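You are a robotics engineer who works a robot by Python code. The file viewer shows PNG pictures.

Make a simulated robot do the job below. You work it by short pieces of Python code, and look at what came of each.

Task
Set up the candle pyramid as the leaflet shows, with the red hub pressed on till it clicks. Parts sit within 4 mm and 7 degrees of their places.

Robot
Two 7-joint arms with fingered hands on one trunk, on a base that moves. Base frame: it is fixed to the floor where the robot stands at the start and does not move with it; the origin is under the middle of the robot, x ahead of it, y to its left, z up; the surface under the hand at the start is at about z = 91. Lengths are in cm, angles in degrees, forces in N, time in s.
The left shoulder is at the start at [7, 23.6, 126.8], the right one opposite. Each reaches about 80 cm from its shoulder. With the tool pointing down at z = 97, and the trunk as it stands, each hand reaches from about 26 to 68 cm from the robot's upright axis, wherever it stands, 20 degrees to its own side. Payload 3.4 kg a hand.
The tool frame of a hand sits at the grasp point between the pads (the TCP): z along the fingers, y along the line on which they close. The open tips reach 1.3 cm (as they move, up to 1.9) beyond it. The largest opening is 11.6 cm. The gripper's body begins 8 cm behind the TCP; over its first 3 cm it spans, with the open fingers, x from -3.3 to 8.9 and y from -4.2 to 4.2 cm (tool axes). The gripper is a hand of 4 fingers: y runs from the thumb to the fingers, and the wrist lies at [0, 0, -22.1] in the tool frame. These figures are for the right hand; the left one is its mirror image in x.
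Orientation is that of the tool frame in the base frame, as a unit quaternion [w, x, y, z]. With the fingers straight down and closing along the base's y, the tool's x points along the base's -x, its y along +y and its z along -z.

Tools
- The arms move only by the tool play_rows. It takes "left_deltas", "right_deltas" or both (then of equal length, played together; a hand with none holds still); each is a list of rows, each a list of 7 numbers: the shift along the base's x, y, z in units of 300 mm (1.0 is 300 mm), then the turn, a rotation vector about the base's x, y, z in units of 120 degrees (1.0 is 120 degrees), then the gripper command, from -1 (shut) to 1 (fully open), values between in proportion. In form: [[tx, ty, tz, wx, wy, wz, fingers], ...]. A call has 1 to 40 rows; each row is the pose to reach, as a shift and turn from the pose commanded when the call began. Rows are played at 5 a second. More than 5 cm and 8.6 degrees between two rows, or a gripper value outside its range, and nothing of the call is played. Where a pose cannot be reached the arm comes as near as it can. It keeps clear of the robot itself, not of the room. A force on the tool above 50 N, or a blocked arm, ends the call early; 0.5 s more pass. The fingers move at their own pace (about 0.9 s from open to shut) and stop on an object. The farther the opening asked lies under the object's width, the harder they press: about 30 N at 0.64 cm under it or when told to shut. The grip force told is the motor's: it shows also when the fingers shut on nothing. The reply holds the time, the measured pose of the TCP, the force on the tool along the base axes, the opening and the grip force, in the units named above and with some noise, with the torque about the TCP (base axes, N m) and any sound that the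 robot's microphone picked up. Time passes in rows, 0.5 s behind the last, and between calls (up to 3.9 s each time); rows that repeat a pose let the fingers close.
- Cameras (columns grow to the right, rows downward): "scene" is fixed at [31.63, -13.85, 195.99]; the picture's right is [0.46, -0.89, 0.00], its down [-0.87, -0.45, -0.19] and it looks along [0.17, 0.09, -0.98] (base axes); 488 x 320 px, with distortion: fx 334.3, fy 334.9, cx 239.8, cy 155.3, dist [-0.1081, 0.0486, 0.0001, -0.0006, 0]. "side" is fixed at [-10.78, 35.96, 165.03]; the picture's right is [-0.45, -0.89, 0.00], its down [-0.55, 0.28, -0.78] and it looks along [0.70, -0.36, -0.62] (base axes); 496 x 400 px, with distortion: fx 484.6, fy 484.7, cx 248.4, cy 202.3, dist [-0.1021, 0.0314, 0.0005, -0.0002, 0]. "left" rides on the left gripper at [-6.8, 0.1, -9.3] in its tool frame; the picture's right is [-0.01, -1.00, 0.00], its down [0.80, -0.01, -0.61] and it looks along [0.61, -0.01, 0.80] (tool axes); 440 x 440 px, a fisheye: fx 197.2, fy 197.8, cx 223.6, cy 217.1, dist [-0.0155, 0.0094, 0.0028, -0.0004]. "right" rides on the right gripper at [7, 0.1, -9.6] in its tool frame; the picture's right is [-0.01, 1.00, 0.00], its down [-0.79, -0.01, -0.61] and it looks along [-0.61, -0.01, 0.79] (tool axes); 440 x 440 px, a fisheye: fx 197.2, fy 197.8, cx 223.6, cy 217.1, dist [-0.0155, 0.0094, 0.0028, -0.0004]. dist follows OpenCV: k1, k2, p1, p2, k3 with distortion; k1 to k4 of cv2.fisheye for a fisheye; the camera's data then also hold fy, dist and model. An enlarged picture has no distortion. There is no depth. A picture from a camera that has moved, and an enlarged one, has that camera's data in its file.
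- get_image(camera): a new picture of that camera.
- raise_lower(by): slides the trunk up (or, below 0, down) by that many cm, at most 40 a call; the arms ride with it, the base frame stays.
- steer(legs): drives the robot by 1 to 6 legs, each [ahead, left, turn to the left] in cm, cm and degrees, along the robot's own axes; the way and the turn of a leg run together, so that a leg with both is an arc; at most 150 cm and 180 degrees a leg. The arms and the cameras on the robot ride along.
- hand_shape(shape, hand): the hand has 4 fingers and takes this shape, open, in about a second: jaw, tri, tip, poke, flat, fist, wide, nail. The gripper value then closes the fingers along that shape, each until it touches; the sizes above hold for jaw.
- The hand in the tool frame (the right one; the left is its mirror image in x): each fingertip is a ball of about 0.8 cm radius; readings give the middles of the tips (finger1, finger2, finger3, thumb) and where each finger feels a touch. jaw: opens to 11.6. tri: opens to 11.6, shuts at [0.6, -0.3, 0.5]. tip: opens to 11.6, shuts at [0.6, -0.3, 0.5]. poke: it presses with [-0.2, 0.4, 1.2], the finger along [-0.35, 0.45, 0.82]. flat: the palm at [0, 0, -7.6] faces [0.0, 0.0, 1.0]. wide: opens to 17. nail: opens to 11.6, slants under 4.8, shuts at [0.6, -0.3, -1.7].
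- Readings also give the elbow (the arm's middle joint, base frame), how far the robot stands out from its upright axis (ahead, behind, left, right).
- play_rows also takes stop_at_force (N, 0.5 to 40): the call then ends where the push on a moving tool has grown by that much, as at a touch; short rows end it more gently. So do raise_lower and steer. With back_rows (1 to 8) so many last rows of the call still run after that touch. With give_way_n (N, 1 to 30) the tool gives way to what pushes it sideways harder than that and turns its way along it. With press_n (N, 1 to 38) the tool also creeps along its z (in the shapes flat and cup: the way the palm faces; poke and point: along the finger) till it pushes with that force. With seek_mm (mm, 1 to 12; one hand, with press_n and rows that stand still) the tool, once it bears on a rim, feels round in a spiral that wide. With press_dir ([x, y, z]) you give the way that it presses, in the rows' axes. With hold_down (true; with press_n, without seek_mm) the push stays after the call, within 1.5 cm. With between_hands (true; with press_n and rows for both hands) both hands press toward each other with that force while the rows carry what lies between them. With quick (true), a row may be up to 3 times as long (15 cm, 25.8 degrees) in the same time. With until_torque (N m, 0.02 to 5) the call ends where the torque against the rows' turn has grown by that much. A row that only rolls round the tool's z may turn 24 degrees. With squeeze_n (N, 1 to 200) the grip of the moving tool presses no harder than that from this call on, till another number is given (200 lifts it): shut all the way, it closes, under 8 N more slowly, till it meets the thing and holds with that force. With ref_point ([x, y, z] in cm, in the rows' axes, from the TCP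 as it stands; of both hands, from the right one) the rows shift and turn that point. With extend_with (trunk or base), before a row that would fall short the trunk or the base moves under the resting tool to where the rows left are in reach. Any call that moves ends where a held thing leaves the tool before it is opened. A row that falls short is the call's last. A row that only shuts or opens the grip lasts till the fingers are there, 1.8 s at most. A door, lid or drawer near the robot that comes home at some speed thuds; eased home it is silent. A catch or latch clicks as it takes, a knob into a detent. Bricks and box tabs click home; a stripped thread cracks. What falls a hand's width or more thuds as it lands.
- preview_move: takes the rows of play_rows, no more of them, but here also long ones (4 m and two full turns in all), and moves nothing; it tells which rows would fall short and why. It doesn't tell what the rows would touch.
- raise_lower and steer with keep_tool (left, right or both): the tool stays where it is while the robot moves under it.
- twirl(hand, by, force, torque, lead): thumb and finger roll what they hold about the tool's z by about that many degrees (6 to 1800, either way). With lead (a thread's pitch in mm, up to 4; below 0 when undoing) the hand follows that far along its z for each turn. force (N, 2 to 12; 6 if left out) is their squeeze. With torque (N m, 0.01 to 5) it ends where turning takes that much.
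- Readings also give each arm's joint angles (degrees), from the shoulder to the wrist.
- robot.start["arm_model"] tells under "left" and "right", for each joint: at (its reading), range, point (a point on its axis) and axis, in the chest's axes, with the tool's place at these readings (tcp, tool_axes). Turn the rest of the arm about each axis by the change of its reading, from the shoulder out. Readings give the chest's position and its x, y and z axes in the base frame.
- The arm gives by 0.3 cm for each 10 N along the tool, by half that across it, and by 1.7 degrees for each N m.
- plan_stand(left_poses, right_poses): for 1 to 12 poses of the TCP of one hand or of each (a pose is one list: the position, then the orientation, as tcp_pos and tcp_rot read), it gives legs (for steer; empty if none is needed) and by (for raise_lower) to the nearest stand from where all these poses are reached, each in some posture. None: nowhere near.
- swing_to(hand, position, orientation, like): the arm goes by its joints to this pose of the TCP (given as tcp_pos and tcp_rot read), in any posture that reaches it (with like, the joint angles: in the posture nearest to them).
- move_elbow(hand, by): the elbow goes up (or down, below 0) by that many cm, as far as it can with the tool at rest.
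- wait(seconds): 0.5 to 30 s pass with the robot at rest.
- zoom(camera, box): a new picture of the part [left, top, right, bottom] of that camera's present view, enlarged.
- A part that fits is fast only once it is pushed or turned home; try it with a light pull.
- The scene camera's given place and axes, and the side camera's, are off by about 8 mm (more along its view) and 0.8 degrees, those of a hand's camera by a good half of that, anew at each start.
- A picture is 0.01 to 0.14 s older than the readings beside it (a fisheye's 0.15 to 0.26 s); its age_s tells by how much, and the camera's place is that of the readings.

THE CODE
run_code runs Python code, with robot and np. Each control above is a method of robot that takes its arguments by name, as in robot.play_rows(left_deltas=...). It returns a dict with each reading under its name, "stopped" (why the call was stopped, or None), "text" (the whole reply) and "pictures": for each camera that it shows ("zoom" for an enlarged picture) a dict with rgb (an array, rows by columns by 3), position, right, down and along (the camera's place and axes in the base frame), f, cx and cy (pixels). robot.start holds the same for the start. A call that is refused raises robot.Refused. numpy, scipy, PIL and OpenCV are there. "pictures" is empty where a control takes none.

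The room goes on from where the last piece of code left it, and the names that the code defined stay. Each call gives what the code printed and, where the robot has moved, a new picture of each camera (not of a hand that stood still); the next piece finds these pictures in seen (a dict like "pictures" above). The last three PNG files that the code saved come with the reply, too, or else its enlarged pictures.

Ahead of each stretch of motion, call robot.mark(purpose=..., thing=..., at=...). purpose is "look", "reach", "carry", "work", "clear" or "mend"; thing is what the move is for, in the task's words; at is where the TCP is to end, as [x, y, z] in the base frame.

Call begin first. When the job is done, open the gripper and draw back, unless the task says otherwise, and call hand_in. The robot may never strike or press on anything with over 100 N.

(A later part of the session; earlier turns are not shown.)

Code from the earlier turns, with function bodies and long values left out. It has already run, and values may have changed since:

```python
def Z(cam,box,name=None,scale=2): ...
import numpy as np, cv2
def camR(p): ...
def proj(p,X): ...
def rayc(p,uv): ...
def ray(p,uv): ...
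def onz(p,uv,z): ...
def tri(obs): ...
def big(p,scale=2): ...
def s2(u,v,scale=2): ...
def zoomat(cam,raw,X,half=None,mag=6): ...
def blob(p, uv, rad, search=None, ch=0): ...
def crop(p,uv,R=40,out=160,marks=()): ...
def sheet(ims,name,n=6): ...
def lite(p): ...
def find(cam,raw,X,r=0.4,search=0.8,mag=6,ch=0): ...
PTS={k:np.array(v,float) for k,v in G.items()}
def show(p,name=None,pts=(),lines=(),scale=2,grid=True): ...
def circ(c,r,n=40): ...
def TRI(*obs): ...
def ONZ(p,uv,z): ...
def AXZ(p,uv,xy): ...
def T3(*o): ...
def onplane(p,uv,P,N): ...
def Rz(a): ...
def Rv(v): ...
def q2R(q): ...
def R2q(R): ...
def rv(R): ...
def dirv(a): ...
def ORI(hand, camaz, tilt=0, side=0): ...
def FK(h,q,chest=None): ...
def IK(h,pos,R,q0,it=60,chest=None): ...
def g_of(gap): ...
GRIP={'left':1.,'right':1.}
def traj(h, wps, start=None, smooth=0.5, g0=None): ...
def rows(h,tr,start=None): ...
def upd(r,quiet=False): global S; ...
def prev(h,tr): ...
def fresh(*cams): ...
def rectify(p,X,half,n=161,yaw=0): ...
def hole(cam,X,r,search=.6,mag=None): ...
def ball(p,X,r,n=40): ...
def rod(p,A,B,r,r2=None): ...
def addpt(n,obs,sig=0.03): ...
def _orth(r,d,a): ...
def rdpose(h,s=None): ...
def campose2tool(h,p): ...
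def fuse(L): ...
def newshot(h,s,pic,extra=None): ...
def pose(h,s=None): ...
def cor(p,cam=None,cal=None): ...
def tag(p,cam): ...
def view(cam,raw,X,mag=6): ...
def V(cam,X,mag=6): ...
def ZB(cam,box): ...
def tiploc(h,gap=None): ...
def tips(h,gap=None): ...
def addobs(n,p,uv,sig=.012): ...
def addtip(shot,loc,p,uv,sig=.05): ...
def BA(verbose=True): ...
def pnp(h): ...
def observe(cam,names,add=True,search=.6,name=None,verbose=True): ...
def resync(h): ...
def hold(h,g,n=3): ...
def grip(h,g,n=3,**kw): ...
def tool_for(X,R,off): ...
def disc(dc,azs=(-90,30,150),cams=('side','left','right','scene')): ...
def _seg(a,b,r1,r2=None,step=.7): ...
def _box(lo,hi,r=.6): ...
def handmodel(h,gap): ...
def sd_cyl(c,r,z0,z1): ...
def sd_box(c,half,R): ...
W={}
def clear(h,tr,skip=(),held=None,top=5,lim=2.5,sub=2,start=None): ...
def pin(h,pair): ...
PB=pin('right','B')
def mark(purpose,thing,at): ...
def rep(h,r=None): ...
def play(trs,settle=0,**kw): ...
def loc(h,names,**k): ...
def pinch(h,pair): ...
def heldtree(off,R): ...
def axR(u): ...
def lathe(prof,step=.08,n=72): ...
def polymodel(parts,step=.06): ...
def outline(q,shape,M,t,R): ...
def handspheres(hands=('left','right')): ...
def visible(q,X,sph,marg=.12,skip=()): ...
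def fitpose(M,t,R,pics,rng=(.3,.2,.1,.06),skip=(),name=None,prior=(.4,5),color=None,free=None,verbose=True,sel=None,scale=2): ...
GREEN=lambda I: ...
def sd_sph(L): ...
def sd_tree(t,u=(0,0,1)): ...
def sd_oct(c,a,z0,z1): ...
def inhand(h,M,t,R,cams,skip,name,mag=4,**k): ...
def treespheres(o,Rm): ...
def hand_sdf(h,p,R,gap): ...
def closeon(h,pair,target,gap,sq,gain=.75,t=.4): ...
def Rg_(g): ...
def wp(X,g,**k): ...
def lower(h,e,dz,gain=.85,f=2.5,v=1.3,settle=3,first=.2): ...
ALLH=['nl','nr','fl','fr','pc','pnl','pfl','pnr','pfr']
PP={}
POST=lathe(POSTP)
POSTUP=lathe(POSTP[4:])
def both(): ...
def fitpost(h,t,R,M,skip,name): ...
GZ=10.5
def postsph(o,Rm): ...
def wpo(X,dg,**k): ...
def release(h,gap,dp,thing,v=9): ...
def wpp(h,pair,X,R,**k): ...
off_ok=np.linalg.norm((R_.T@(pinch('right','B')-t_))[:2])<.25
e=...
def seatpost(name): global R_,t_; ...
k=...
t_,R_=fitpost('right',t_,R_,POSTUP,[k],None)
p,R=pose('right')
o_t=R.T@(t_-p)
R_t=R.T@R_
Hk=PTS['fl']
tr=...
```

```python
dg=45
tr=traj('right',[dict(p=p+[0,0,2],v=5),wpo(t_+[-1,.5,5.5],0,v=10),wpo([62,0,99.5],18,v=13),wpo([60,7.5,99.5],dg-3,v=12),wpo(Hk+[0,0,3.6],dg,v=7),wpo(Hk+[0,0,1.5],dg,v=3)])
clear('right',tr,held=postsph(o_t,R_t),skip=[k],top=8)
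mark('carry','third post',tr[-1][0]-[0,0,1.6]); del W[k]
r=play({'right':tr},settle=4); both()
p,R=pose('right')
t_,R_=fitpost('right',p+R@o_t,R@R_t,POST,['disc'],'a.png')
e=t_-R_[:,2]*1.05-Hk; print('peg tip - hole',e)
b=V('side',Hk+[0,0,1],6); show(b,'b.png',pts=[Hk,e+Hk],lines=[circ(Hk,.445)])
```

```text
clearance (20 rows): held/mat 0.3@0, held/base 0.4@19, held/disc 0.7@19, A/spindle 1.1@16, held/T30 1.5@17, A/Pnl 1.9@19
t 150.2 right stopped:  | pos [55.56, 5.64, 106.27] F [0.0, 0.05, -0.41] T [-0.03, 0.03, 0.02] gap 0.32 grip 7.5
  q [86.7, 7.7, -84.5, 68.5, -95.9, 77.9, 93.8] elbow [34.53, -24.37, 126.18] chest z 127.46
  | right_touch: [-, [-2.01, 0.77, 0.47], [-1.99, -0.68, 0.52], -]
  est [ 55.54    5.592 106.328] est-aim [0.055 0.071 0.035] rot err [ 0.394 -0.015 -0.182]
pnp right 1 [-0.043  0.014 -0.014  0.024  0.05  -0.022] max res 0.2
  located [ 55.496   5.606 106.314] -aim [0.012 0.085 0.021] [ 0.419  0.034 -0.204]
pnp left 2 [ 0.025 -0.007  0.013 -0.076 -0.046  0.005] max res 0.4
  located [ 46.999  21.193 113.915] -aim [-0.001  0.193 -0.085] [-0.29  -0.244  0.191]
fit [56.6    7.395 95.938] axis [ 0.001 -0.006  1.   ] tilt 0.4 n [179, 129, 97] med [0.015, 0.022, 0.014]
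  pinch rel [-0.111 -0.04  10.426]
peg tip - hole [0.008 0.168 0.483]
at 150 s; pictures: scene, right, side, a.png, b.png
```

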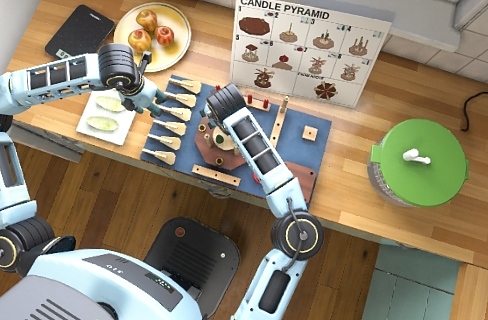

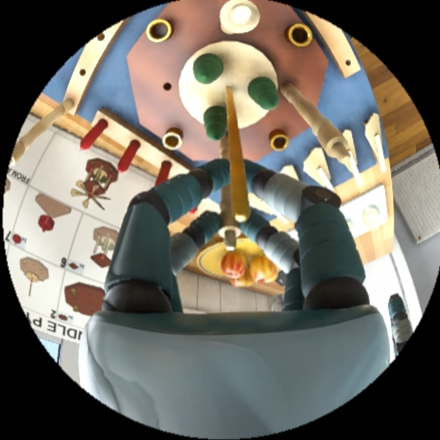

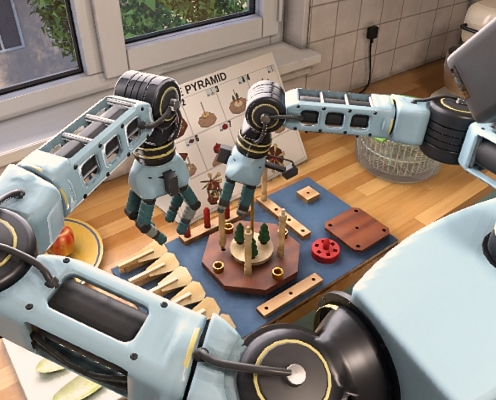

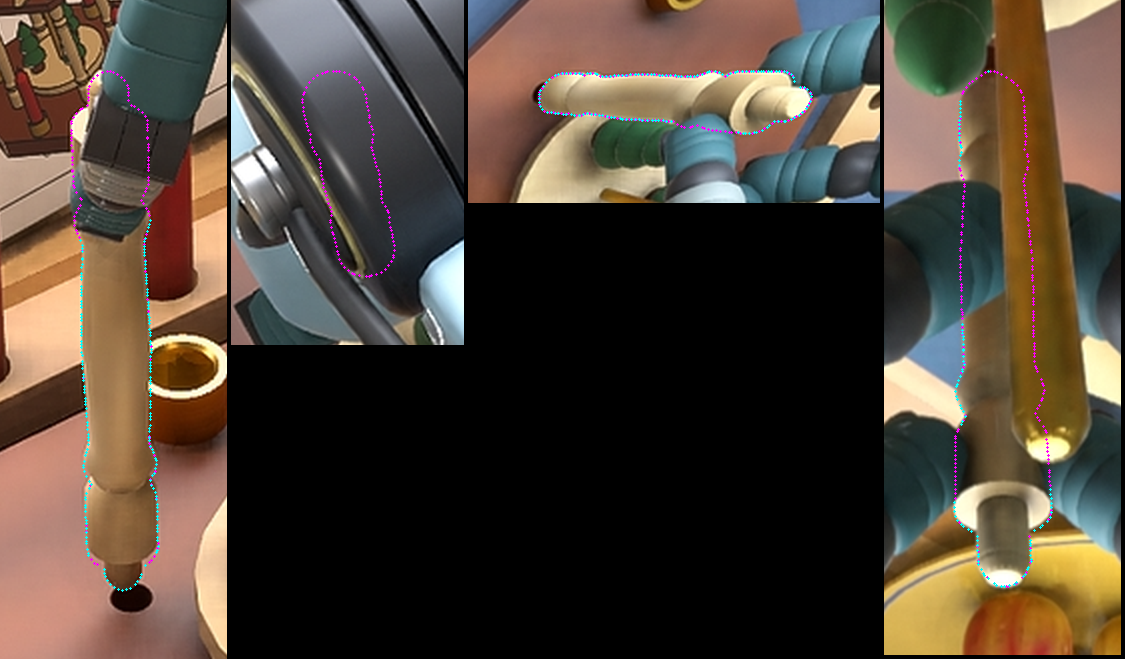

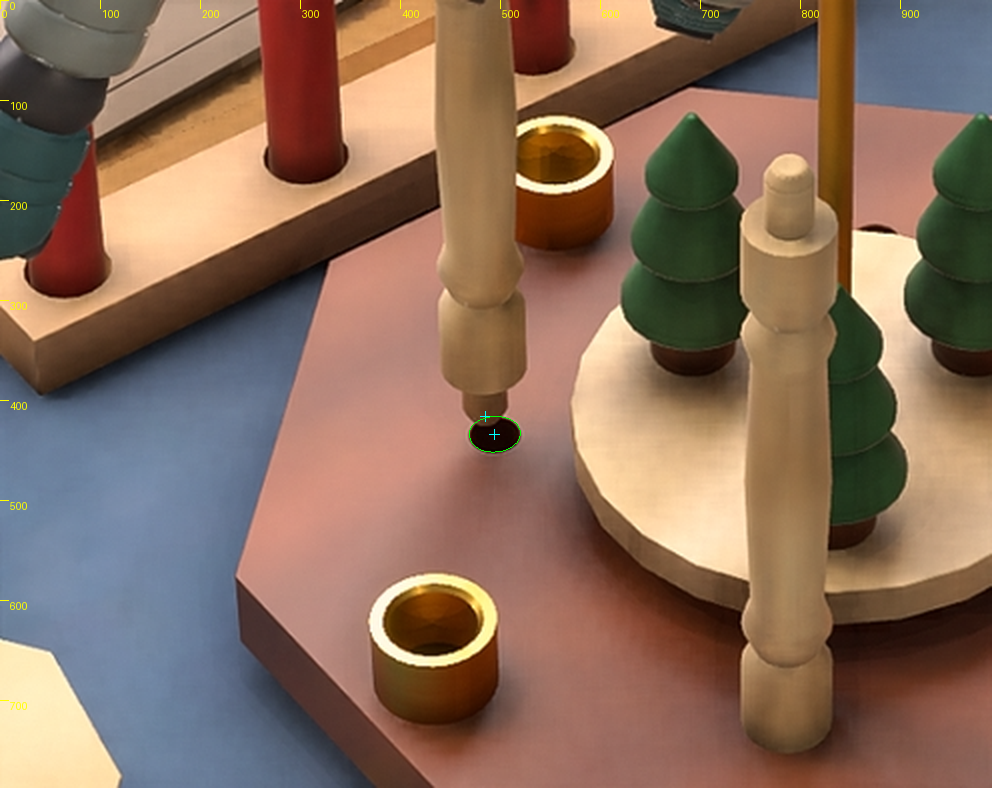

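```python
if seatpost('b.png'):
    W['Pfl']=sd_cyl(Hk,.75,94,106.7)
    r=release('right',2.3,[.3,.4,4.5],'third post')
    k='P4'; gp=PP[k]*[1,1,0]+[0,0,93.3+GZ]; Rp=ORI('right',198,18)
    tr=traj('right',[wpp('right','B',[61.5,6.5,112],ORI('right',232,16),v=14),wpp('right','B',[65.5,-2,110.5],ORI('right',214,17),g=g_of(2.8),v=16),wpp('right','B',gp+[-.5,.5,5],Rp,v=16),wpp('right','B',gp+[0,0,3.3],Rp,v=8),wpp('right','B',gp+[0,0,.6],Rp,v=4)]); clear('right',tr); prev('right',tr)
```

```text
t 152.6 right stopped:  | pos [55.45, 5.31, 104.75] F [-0.32, 0.09, -0.17] T [-0.01, 0.02, -0.01] gap 0.32 grip 7.3
  q [85.2, 8.0, -85.4, 68.5, -96.8, 76.3, 93.6] elbow [34.3, -24.65, 125.45] chest z 127.46
  | right_touch: [-, [-1.94, 0.71, 0.43], [-2.03, -0.59, 0.46], -]
  est [ 55.512   5.458 104.686] est-aim [ 0.022 -0.013  0.025] rot err [-0.    -0.012  0.028]
pnp right 1 [ 0.012 -0.03   0.003 -0.037 -0.015  0.   ] max res 0.3
  located [ 55.524   5.428 104.688] -aim [ 0.034 -0.044  0.028] [-0.037 -0.027  0.029]
  located [ 46.973  21.199 113.902] -aim [-0.027  0.199 -0.098] [-0.214 -0.198  0.189]
fit [56.599  7.224 94.305] axis [ 0.005 -0.005  1.   ] tilt 0.4 n [178, 112, 56] med [0.011, 0.025, 0.015]
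  pinch rel [-0.134 -0.049 10.432]
foot-hole [ 0.008 -0.01  -0.1  ]
clearance (4 rows): B/Pfl 0.3@1, A/Pnl 0.6@0, palm/spindle 1.3@0, A/spindle 1.4@0, A/T30 2.2@0
t 154.9 right stopped:  | pos [55.69, 5.78, 109.01] F [0.3, -0.8, 0.2] T [-0.03, -0.02, 0.01] gap 2.41 grip 0.0
  q [89.3, 6.5, -82.9, 66.6, -94.3, 80.5, 93.2] elbow [34.64, -24.13, 127.41] chest z 127.52
  est [ 55.789   5.852 109.137] est-aim [-0.035  0.025 -0.051] rot err [ 0.095  0.018 -0.017]
clearance (14 rows): B/P4 0.6@11, A/spindle 2.0@1, B/Pfl 2.0@0, A/Pfl 2.3@1
14 rows; every row is in reach
at 155 s; pictures: scene, right, side, b.png
```

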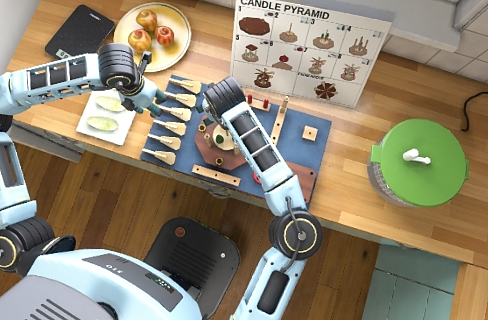

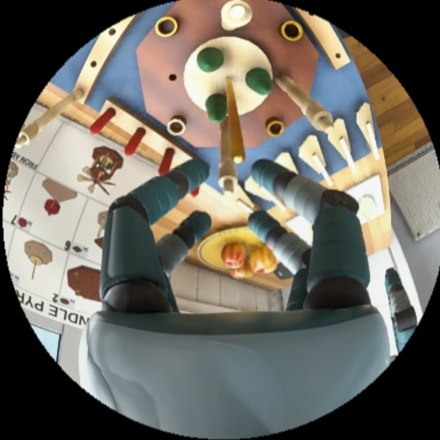

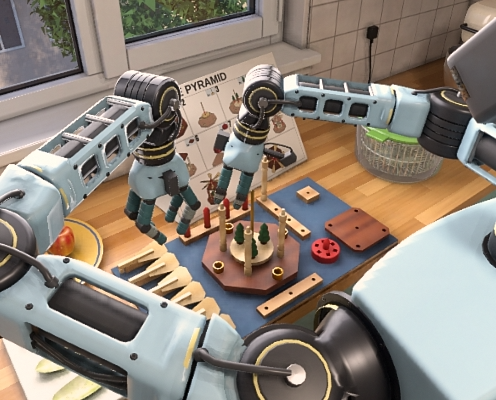

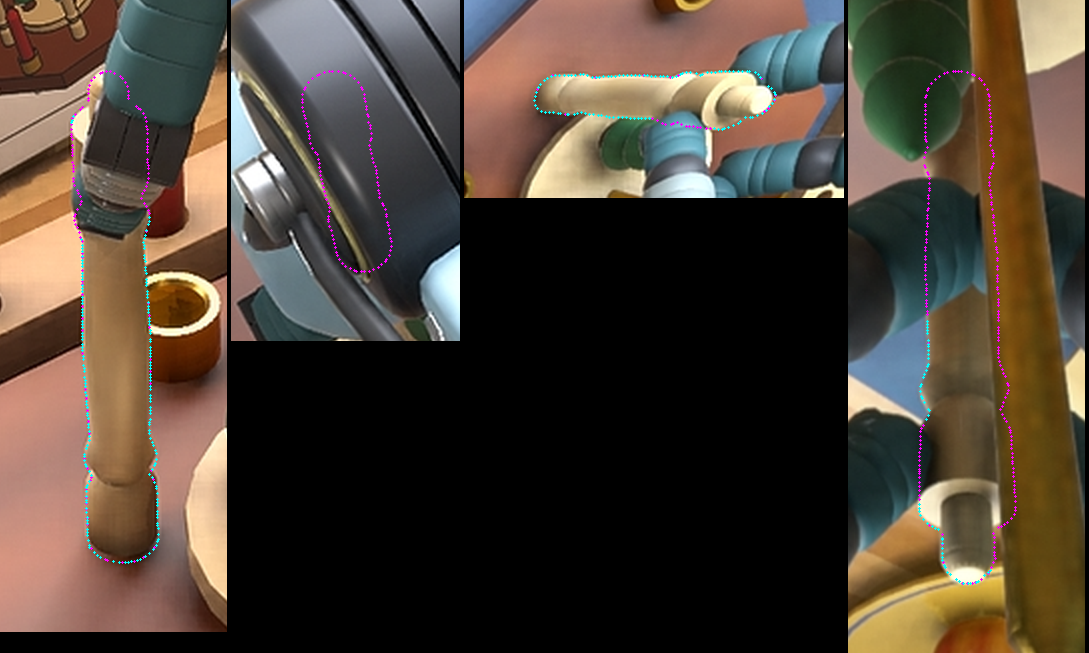

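```python
Rp=ORI('right',222,20)
tr=traj('right',[wpp('right','B',[61.5,6.5,112],ORI('right',234,17),v=14),wpp('right','B',[65.5,-2,110.5],ORI('right',228,19),g=g_of(2.8),v=16),wpp('right','B',gp+[-.5,.5,5],Rp,v=16),wpp('right','B',gp+[0,0,3.3],Rp,v=8),wpp('right','B',gp+[0,0,.6],Rp,v=4)]); clear('right',tr)
pv=prev('right',tr)
if 'every row' in pv['text']:
    mark('reach','fourth post',gp-Rp@PB)
    r=play({'right':tr},settle=3); both()
    t_,R_=fitpost('right',PP[k],np.eye(3),POSTUP,[k],'a.png')
```

```text
clearance (15 rows): B/P4 0.6@12, A/spindle 1.9@1, B/Pfl 2.0@0, A/P4 2.2@8, A/Pfl 2.3@1
15 rows; every row is in reach
t 158.5 right stopped:  | pos [67.46, -10.19, 104.21] F [-0.15, -0.13, -0.22] T [-0.02, 0.01, 0.01] gap 2.75 grip 0.1
  q [84.1, 15.9, -81.8, 47.5, -94.9, 71.6, 78.5] elbow [34.1, -28.4, 125.17] chest z 127.49
  est [ 67.386 -10.158 104.223] est-aim [ 0.099 -0.018  0.024] rot err [-0.282  0.242 -0.006]
pnp right 1 [-0.045 -0.027 -0.018 -0.04   0.023  0.061] max res 0.2
  located [ 67.341 -10.185 104.205] -aim [ 0.054 -0.045  0.006] [-0.322  0.264  0.055]
pnp left 5 [ 0.016 -0.083  0.007 -0.053 -0.044  0.029] max res 0.9
  located [ 46.989  21.115 113.909] -aim [-0.011  0.115 -0.091] [-0.267 -0.242  0.218]
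fit [68.7   -8.851 93.378] axis [-0.    -0.001  1.   ] tilt 0.0 n [182, 1, 123, 259] med [0.011, 0.001, 0.015, 0.014]
  pinch rel [ 0.077 -0.034 11.014]
at 159 s; pictures: scene, right, side, a.png
```

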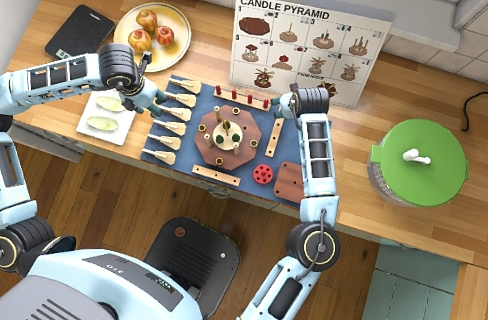

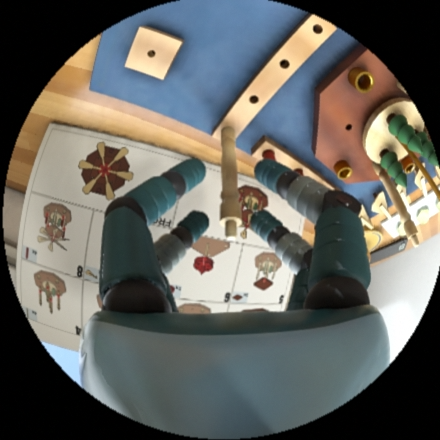

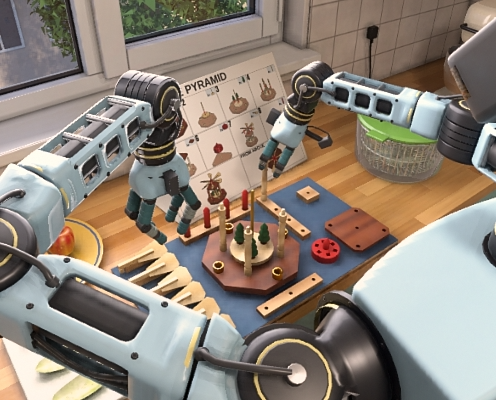

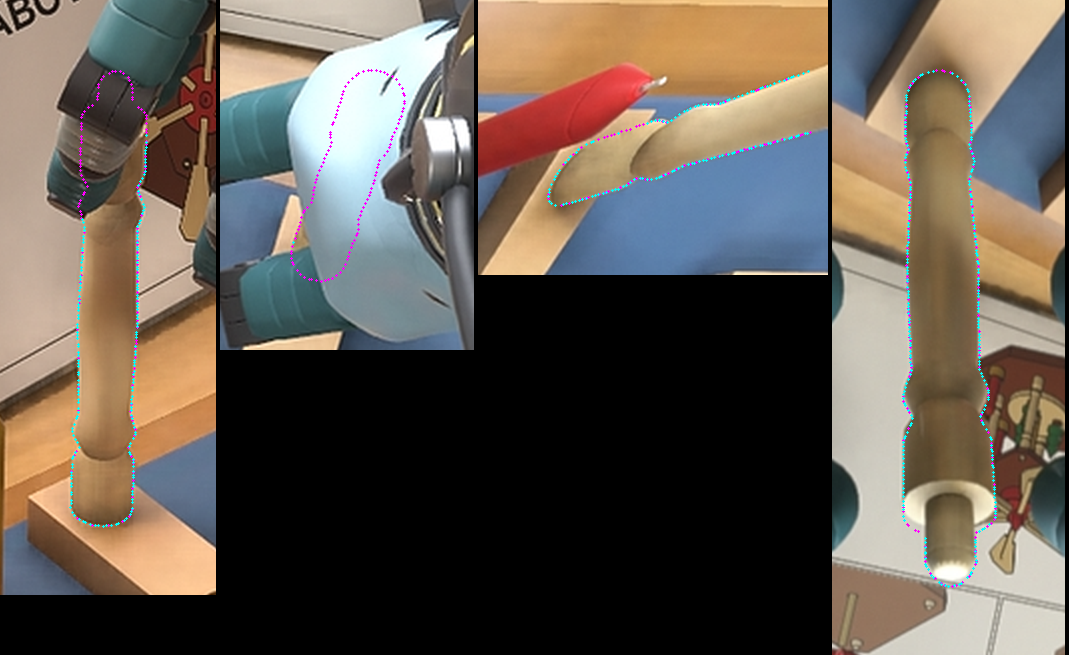

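```python
r=closeon('right','B',t_+R_[:,2]*(GZ-.05),2.3,7,gain=.6); both()
t_,R_=fitpost('right',t_,R_,POSTUP,[k],None)
p,R=pose('right'); o_t=R.T@(t_-p); R_t=R.T@R_; Rs=axR(R_[:,2]).T@R
Hk=PTS['fr']; ALLH.remove('fr')
for dg in (20,30,40,50):
    w=wpo(Hk,dg); print(dg+222,end=' '); clear('right',[(w['p'],w['R'],g_of(2.6)),(w['p']+[0,0,4],w['R'],g_of(2.6))],start=(w['p'],w['R']),skip=[k])
dg=42
tr=traj('right',[dict(p=p+[0,0,2],v=5),wpo(t_+[-1,0,4.7],5,v=10),wpo([60.5,-4,98.2],dg-5,v=12),wpo(Hk+[0,0,3.3],dg,v=7),wpo(Hk+[0,0,1.5],dg,v=3)])
clear('right',tr,held=postsph(o_t,R_t),skip=[k],top=8); pv=prev('right',tr)
```

```text
t 160.9 right stopped:  | pos [67.32, -10.19, 103.63] F [-0.25, 0.01, 0.05] T [0.0, 0.0, -0.01] gap 0.14 grip 7.3
  q [83.6, 15.9, -82.0, 47.4, -95.1, 71.1, 78.4] elbow [34.19, -28.15, 125.11] chest z 127.49
  | right_touch: [-, [-1.9, 0.8, 0.47], [-1.85, -0.65, 0.38], -]
  est [ 67.312 -10.158 103.637] est-aim [ 0.018  0.006 -0.004] rot err [-0.024 -0.016 -0.033]
  tips [[1.86, 0.69, 0.46], [-1.93, 1.44, 0.45], [-1.91, -1.2, 0.39], [1.85, -0.49, 0.34]]
pnp right 1 [-0.003  0.004  0.004  0.009  0.008 -0.001] max res 0.1
  located [ 67.309 -10.154 103.641] -aim [0.015 0.01  0.   ] [-0.015 -0.008 -0.034]
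pnp left 5 [ 0.026 -0.052 -0.01   0.009 -0.083  0.036] max res 0.8
  located [ 46.98   21.109 113.96 ] -aim [-0.02   0.109 -0.04 ] [-0.21  -0.221  0.237]
fit [68.713 -8.887 93.36 ] axis [-0.007  0.008  1.   ] tilt 0.6 n [178, 124, 173] med [0.012, 0.018, 0.012]
  pinch rel [ 0.102 -0.058 10.467]
242 clearance (2 rows): A/Pnr 0.6@0, B/spindle 1.2@0
252 clearance (2 rows): A/Pnr 1.4@0, B/spindle 1.9@0
262 clearance (2 rows): A/Pnr 2.5@0
272 clearance (2 rows): 
clearance (16 rows): held/mat 0.3@0, held/base 0.4@15, held/disc 0.8@15
16 rows; every row is in reach
at 161 s; pictures: scene, right, side, 1257_zoom.png, 1258_zoom.png, 1259_zoom.png
```

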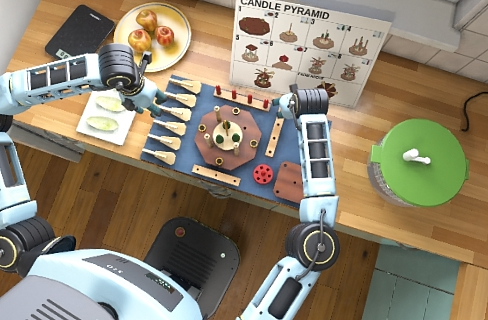

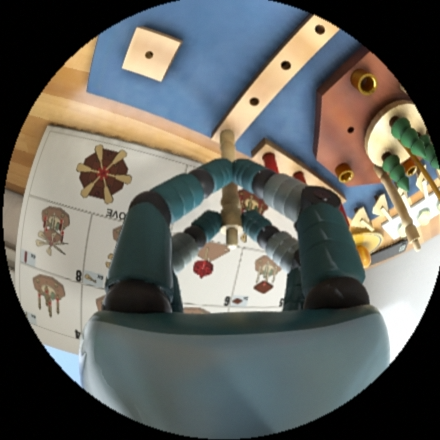

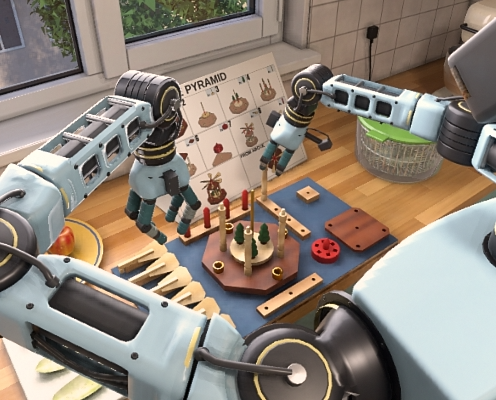

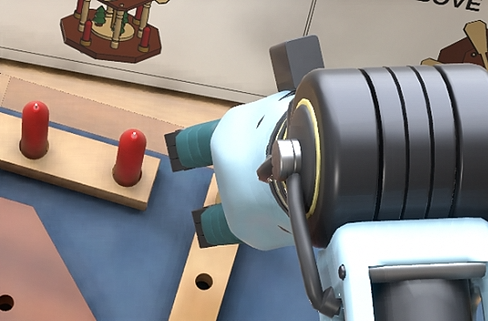

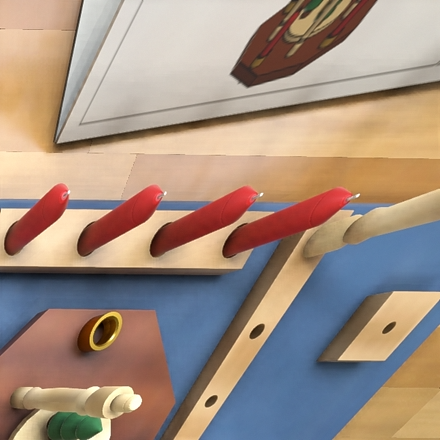

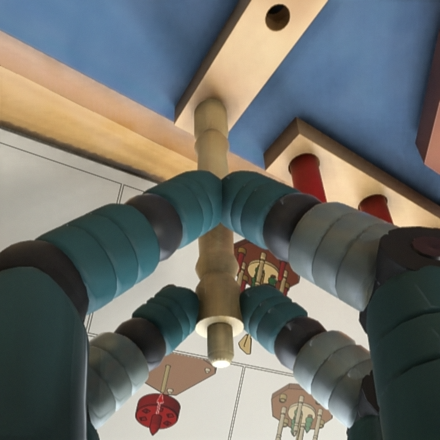

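```python
import time
print(k, Hk, o_t, len(tr), tr[0][0], tr[-1][0])
print(pose('right')[0], GRIP)
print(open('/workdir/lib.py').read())
```

```text
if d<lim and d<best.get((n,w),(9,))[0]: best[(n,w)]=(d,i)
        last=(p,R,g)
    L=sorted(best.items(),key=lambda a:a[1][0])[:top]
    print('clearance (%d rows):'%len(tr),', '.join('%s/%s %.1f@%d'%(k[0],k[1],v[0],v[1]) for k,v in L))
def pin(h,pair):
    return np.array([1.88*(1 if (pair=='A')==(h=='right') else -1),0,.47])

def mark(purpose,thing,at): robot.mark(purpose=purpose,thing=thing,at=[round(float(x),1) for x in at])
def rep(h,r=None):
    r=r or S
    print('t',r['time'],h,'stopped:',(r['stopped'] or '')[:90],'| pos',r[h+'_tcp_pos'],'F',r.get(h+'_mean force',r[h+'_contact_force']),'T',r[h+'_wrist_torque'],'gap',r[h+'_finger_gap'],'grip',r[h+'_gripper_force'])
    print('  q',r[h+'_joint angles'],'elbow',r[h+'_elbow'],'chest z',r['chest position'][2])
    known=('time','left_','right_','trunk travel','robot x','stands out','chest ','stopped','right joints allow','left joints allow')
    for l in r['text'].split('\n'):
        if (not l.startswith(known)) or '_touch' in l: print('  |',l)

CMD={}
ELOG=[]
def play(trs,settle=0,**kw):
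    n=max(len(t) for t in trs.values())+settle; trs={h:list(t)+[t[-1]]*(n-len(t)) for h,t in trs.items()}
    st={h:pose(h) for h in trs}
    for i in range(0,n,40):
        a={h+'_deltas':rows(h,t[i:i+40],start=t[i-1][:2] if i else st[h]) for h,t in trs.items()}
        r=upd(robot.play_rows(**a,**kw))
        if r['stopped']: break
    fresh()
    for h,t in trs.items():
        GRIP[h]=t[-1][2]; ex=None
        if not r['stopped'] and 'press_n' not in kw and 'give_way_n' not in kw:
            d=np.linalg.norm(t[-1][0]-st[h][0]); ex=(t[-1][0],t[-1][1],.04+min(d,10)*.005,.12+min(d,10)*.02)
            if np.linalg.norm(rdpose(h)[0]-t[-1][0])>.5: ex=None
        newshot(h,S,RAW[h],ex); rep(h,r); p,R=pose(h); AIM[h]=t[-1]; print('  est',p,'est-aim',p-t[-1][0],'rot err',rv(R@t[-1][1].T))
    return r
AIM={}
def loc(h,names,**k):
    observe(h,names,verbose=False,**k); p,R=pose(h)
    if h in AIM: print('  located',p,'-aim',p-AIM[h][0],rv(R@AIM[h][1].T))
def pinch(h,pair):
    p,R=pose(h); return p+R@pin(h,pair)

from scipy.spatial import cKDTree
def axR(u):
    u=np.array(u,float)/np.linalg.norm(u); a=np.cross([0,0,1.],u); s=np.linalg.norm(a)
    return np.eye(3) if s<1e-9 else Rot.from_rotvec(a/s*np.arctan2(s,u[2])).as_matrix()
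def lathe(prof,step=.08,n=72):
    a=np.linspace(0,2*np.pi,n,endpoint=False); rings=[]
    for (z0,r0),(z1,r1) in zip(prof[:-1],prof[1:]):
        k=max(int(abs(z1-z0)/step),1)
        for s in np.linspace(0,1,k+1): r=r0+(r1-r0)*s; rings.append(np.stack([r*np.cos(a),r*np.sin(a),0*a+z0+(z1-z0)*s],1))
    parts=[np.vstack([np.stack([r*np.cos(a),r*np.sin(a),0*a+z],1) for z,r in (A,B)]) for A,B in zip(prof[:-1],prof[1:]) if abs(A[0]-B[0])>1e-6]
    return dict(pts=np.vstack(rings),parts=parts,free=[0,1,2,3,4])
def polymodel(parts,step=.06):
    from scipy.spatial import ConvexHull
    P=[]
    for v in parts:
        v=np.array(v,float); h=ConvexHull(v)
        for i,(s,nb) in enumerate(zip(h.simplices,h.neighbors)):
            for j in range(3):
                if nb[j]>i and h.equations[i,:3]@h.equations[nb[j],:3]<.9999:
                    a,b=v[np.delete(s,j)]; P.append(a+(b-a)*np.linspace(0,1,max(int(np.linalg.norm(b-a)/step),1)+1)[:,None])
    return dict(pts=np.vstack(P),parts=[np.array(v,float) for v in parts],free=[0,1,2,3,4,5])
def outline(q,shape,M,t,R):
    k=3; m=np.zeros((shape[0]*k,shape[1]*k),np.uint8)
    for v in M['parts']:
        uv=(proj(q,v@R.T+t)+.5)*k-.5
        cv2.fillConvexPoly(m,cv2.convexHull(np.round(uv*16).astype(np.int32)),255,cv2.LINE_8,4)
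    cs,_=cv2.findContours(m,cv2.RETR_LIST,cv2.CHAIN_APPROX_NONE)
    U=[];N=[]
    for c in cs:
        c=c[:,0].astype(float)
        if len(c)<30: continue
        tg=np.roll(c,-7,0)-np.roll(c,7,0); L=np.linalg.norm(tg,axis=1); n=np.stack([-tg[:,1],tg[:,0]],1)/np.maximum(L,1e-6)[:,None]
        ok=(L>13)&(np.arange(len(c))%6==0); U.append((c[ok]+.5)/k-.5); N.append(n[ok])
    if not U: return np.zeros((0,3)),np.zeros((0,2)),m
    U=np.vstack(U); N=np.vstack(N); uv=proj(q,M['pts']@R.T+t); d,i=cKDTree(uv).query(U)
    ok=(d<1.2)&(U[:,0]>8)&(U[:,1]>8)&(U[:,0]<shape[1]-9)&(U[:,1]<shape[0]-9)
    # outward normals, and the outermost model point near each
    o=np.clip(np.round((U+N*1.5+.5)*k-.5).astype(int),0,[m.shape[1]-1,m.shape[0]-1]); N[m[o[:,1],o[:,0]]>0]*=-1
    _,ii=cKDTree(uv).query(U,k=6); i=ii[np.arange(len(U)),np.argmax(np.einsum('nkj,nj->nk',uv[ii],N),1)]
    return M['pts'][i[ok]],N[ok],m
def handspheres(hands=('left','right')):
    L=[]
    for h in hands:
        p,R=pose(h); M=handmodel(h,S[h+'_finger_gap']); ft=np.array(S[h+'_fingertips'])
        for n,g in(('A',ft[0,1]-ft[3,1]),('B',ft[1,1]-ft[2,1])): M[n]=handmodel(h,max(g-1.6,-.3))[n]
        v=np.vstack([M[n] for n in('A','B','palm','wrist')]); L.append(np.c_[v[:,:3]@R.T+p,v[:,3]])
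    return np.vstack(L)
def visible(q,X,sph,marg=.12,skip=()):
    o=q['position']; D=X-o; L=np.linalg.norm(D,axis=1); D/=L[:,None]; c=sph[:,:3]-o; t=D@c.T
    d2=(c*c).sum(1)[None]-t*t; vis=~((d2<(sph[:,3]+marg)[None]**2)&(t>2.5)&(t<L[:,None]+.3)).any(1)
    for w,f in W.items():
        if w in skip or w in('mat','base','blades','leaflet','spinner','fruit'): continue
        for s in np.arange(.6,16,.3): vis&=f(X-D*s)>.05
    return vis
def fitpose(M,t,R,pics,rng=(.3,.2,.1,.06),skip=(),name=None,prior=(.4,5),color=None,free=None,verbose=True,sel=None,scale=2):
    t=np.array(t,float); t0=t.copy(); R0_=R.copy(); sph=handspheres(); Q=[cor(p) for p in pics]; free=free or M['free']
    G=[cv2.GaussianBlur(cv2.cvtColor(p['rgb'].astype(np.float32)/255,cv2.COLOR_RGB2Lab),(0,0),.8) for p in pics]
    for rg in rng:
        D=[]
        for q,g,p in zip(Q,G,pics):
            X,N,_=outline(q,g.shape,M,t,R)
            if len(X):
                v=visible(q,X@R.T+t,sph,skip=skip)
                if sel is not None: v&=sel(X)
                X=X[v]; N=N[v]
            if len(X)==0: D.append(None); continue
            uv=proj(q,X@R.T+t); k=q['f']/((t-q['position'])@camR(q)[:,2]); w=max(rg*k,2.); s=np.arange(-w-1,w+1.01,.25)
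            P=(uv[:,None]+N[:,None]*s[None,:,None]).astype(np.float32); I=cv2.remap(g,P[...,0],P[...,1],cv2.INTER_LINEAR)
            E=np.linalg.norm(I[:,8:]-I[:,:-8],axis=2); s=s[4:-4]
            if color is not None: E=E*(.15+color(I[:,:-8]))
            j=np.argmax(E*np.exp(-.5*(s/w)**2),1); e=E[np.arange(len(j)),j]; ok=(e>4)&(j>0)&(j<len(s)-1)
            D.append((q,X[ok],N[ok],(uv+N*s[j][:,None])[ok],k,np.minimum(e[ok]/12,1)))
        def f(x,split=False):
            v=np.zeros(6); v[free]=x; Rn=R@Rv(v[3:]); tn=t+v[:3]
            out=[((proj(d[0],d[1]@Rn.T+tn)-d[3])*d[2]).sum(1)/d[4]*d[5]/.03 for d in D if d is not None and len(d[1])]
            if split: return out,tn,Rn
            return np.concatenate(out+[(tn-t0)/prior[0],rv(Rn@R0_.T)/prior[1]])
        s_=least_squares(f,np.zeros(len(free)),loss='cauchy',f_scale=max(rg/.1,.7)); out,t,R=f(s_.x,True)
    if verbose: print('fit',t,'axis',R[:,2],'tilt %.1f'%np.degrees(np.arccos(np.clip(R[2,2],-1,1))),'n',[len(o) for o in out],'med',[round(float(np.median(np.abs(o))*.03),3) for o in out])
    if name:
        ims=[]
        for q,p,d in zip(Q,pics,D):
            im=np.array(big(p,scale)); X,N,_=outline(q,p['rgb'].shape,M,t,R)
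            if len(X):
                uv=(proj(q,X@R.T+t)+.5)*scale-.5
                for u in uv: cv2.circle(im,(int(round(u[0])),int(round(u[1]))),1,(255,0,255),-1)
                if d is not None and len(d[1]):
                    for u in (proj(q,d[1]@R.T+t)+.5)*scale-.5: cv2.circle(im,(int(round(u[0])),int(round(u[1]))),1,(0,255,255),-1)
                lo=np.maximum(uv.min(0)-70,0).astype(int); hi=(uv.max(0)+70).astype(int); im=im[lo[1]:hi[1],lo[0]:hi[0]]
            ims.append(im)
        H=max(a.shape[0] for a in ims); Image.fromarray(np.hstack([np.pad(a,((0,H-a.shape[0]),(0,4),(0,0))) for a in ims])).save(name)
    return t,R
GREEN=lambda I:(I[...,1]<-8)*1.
at 161 s; pictures: none, as the robot has not moved
```

```python
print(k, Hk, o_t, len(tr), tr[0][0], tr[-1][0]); print(pose('right')[0], GRIP)
src=open('/workdir/lib.py').read(); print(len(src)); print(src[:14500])
```

```text
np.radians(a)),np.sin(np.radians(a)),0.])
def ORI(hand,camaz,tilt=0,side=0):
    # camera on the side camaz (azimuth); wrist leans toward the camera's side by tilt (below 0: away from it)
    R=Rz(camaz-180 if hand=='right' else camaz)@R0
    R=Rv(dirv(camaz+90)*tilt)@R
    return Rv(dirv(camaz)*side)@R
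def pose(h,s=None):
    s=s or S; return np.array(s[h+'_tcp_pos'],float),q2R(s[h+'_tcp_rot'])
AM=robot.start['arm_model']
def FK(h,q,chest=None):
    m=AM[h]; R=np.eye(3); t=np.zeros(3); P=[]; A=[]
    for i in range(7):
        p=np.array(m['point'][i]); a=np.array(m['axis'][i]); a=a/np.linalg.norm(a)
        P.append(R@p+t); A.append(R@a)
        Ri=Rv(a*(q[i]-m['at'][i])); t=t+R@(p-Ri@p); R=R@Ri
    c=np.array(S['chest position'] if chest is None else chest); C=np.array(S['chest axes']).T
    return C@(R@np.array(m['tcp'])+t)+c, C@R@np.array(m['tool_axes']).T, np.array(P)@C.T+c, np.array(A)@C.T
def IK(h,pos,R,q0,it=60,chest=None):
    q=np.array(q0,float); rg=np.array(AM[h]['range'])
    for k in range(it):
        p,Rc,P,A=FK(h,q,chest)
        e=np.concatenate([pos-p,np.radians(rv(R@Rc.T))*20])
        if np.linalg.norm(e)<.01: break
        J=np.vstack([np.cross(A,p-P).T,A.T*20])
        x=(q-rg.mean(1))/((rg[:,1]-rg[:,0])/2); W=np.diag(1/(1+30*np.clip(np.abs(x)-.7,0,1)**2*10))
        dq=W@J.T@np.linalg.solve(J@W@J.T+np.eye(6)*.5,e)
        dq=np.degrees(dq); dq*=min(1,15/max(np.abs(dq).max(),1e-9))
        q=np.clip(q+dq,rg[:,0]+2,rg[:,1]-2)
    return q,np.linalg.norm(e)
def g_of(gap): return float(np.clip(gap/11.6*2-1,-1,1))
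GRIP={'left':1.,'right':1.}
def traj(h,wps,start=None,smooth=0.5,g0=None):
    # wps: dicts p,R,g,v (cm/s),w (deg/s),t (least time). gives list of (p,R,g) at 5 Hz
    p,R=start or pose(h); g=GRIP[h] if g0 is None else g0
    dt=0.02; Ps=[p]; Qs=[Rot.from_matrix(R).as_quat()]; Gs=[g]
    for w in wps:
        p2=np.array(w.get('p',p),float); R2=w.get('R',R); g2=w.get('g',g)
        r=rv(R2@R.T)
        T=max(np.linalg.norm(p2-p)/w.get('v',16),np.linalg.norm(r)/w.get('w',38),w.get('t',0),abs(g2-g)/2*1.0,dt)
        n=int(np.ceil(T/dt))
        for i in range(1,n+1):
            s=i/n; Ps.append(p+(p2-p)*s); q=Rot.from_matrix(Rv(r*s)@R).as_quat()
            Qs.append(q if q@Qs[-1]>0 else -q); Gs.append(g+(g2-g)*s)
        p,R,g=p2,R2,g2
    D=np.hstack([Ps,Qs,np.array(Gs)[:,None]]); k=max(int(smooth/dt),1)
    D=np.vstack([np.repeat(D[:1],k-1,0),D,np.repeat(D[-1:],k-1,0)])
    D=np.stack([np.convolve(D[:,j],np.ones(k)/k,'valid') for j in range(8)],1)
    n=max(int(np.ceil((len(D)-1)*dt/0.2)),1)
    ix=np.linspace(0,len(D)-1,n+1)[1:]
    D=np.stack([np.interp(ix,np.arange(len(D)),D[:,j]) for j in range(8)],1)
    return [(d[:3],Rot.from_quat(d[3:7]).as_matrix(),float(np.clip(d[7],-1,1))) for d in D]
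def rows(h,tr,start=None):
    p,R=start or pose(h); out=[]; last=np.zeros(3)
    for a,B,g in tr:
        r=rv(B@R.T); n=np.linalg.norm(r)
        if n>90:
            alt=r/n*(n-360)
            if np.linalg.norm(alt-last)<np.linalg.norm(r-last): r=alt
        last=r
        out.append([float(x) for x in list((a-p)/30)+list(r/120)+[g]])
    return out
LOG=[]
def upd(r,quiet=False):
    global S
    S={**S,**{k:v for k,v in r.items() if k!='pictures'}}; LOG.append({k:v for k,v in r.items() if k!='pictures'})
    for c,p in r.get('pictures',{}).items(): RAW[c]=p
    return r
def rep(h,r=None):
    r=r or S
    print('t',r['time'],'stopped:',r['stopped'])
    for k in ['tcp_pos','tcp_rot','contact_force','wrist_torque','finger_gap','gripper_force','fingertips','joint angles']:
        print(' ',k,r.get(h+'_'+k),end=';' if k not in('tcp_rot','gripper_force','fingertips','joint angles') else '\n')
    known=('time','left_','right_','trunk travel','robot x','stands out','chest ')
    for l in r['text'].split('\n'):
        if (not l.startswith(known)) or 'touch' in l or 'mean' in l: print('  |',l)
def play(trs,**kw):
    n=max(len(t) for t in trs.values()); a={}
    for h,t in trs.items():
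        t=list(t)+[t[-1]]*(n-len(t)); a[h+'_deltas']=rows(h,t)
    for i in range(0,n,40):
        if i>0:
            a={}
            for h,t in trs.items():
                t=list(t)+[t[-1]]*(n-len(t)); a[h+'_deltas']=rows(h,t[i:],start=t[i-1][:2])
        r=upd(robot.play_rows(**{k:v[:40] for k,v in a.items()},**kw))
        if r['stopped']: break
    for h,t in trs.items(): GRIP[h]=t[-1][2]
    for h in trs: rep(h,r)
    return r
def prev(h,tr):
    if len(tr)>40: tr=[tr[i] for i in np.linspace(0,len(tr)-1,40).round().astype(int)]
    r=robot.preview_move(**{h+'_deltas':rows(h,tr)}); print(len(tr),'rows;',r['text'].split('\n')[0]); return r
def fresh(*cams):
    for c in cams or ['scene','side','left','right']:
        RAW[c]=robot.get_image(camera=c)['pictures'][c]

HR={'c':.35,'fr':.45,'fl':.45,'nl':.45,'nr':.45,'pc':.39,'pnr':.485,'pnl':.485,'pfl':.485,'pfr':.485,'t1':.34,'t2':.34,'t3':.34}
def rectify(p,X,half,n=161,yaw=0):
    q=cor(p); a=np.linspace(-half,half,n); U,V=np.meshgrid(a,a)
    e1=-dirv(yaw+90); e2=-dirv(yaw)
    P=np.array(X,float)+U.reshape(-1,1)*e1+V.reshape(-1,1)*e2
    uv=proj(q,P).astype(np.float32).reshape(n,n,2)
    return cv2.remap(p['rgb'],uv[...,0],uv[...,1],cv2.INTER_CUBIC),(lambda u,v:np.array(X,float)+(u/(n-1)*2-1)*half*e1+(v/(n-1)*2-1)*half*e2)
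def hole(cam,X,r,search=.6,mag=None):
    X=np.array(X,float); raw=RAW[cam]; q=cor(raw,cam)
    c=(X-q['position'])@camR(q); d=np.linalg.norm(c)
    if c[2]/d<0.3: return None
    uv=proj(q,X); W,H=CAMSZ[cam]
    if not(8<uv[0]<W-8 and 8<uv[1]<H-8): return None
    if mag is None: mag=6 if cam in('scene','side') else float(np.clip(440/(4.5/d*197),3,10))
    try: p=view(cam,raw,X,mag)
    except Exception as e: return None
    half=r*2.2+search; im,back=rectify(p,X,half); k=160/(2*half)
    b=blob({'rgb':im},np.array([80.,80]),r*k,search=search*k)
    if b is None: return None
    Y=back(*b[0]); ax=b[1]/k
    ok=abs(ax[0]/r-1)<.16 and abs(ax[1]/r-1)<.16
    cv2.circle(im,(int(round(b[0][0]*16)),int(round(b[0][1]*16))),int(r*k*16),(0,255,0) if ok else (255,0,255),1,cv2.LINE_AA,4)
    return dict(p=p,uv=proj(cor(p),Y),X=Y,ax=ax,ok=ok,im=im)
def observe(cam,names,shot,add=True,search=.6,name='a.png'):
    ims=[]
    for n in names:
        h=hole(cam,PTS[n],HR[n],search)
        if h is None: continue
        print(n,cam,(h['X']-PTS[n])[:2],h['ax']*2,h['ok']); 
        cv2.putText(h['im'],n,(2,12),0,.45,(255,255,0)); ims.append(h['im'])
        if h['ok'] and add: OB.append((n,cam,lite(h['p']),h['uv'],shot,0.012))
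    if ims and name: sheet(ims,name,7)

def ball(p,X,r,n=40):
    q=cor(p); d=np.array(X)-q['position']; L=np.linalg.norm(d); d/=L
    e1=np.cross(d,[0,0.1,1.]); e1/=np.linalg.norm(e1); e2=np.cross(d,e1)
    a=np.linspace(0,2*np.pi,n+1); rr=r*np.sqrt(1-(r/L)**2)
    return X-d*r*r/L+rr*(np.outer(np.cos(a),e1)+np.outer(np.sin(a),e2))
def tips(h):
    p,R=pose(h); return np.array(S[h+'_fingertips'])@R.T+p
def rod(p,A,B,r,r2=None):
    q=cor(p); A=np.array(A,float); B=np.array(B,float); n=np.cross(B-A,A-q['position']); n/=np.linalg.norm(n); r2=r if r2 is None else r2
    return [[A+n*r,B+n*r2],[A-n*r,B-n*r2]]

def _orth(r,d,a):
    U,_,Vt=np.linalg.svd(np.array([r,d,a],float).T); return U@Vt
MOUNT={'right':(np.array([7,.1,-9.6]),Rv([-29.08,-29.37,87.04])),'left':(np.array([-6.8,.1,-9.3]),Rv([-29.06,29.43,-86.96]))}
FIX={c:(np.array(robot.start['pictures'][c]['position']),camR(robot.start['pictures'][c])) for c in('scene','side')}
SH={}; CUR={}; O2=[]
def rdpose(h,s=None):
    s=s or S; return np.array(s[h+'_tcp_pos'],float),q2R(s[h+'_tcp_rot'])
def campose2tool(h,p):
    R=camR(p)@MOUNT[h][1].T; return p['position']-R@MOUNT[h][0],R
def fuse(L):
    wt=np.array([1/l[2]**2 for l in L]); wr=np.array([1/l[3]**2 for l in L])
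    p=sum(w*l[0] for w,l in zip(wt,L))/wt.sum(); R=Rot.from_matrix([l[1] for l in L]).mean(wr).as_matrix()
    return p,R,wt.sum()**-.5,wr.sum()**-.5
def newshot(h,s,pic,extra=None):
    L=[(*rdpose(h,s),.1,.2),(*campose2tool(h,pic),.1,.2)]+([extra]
at 161 s; pictures: none, as the robot has not moved
```

```python
print(k, Hk, o_t, len(tr), tr[0][0], tr[-1][0]); print(pose('right')[0], GRIP); print(list(W))
```

```text
P4 [58.063 -1.011 94.397] [ 1.664  0.016 10.32 ] 16 [ 67.309 -10.154 103.858] [ 57.975  -2.904 106.176]
[ 67.309 -10.154 103.641] {'left': -0.6551724137931035, 'right': -1}
['mat', 'base', 'cup10', 'cup100', 'cup190', 'cup280', 'disc', 'spindle', 'P4', 'K1', 'K2', 'K3', 'K4', 'hub', 'knob', 'plate', 'blades', 'leaflet', 'spinner', 'fruit', 'track', 'T270', 'T150', 'T30', 'Pnl', 'Pnr', 'Pfl']
at 161 s; pictures: none, as the robot has not moved
```

```python
mark('carry','fourth post',tr[-1][0]-[0,0,1.6]); del W[k]
r=play({'right':tr},settle=4); both(); p,R=pose('right')
t_,R_=fitpost('right',p+R@o_t,R@R_t,POST,['disc'],'a.png'); e=t_-R_[:,2]*1.05-Hk
print('foot-hole',t_-Hk,'e',e)
```

```text
t 165.2 right stopped:  | pos [57.91, -3.04, 106.14] F [-0.27, -0.31, -0.23] T [0.01, 0.02, 0.0] gap 0.14 grip 7.3
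  q [83.0, 19.1, -78.7, 65.5, -87.0, 80.3, 50.6] elbow [33.5, -30.1, 124.89] chest z 127.49
  | right_touch: [-, [-1.9, 0.76, 0.48], [-1.87, -0.59, 0.45], -]
  est [ 57.964  -2.919 106.159] est-aim [-0.011 -0.014 -0.017] rot err [0.108 0.023 0.212]
  located [ 57.964  -2.919 106.159] -aim [-0.011 -0.014 -0.017] [0.108 0.023 0.212]
pnp left 4 [ 0.023 -0.044  0.008  0.009 -0.055  0.073] max res 0.5
  located [ 46.976  21.127 113.968] -aim [-0.024  0.127 -0.032] [-0.211 -0.189  0.275]
fit [58.035 -1.    95.892] axis [-0.011  0.002  1.   ] tilt 0.6 n [127, 30, 136, 145] med [0.009, 0.008, 0.036, 0.029]
  pinch rel [ 0.161 -0.173 10.456]
foot-hole [-0.028  0.011  1.496] e [-0.017  0.009  0.446]
at 165 s; pictures: scene, right, side, a.png
```

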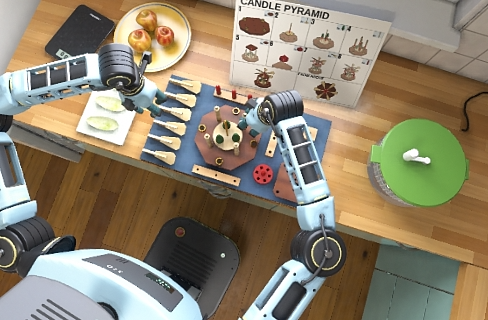

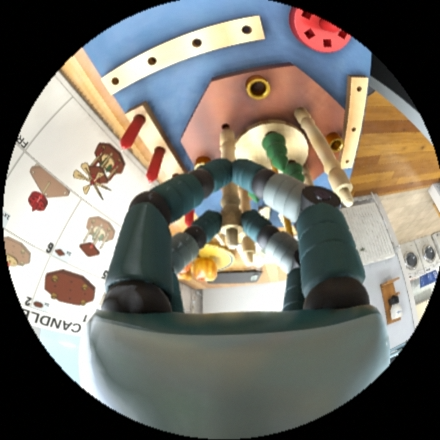

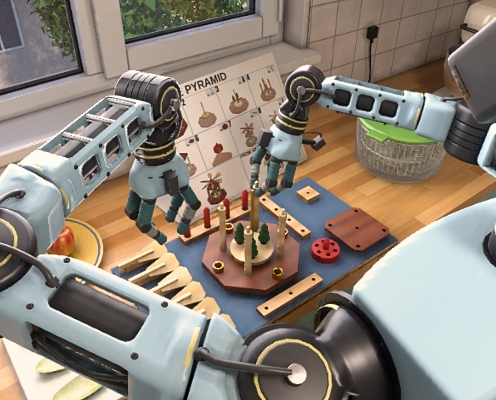

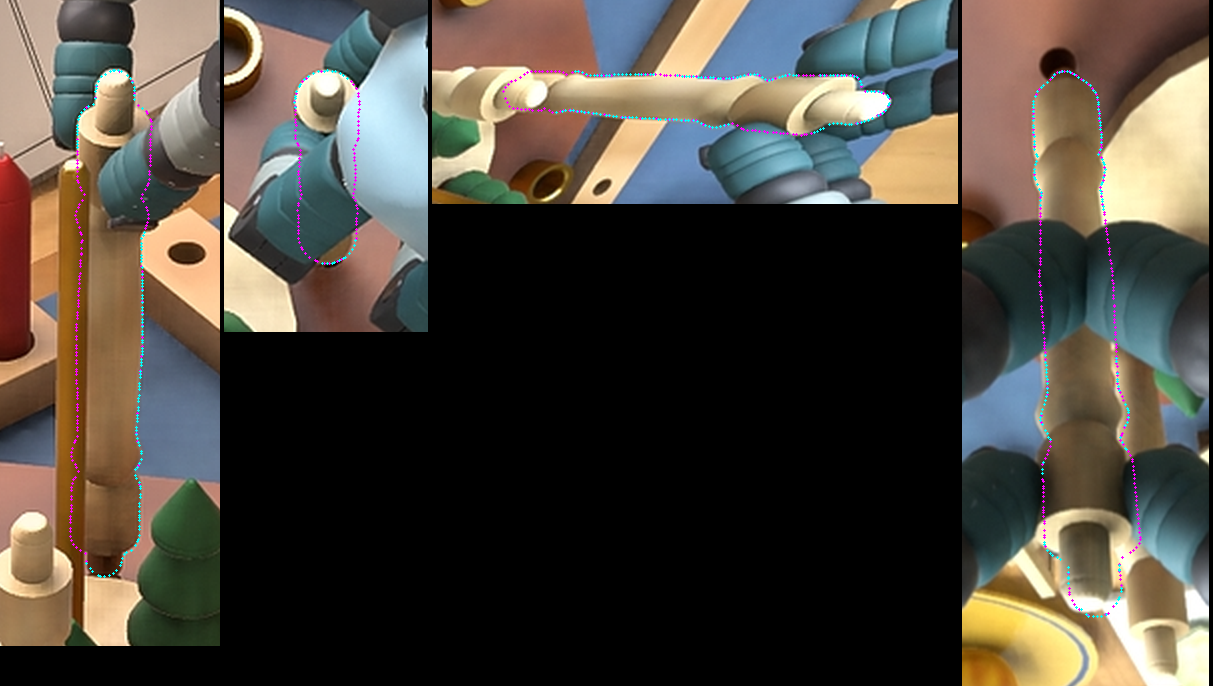

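```python
ok=seatpost('b.png'); print(ok)
```

```text
t 167.6 right stopped:  | pos [57.9, -2.97, 104.56] F [0.08, -0.02, -0.06] T [0.04, 0.03, 0.02] gap 0.14 grip 6.7
  q [81.6, 19.2, -79.3, 65.3, -87.7, 78.7, 50.0] elbow [33.96, -29.67, 124.43] chest z 127.49
  | right_touch: [-, [-1.89, 0.82, 0.45], [-1.79, -0.62, 0.37], -]
  est [ 57.951  -2.924 104.56 ] est-aim [-0.026  0.001  0.017] rot err [-0.028  0.011  0.011]
  located [ 57.951  -2.924 104.56 ] -aim [-0.026  0.001  0.017] [-0.028  0.011  0.011]
pnp left 4 [ 0.021 -0.046  0.007  0.008 -0.054  0.075] max res 0.5
  located [ 46.975  21.125 113.967] -aim [-0.025  0.125 -0.033] [-0.211 -0.188  0.276]
fit [58.053 -0.991 94.267] axis [-0.007 -0.011  1.   ] tilt 0.8 n [91, 25, 105, 171] med [0.011, 0.011, 0.028, 0.027]
  pinch rel [ 0.194 -0.033 10.481]
foot-hole [-0.01   0.02  -0.129]
True
at 168 s; pictures: scene, right, side, b.png
```

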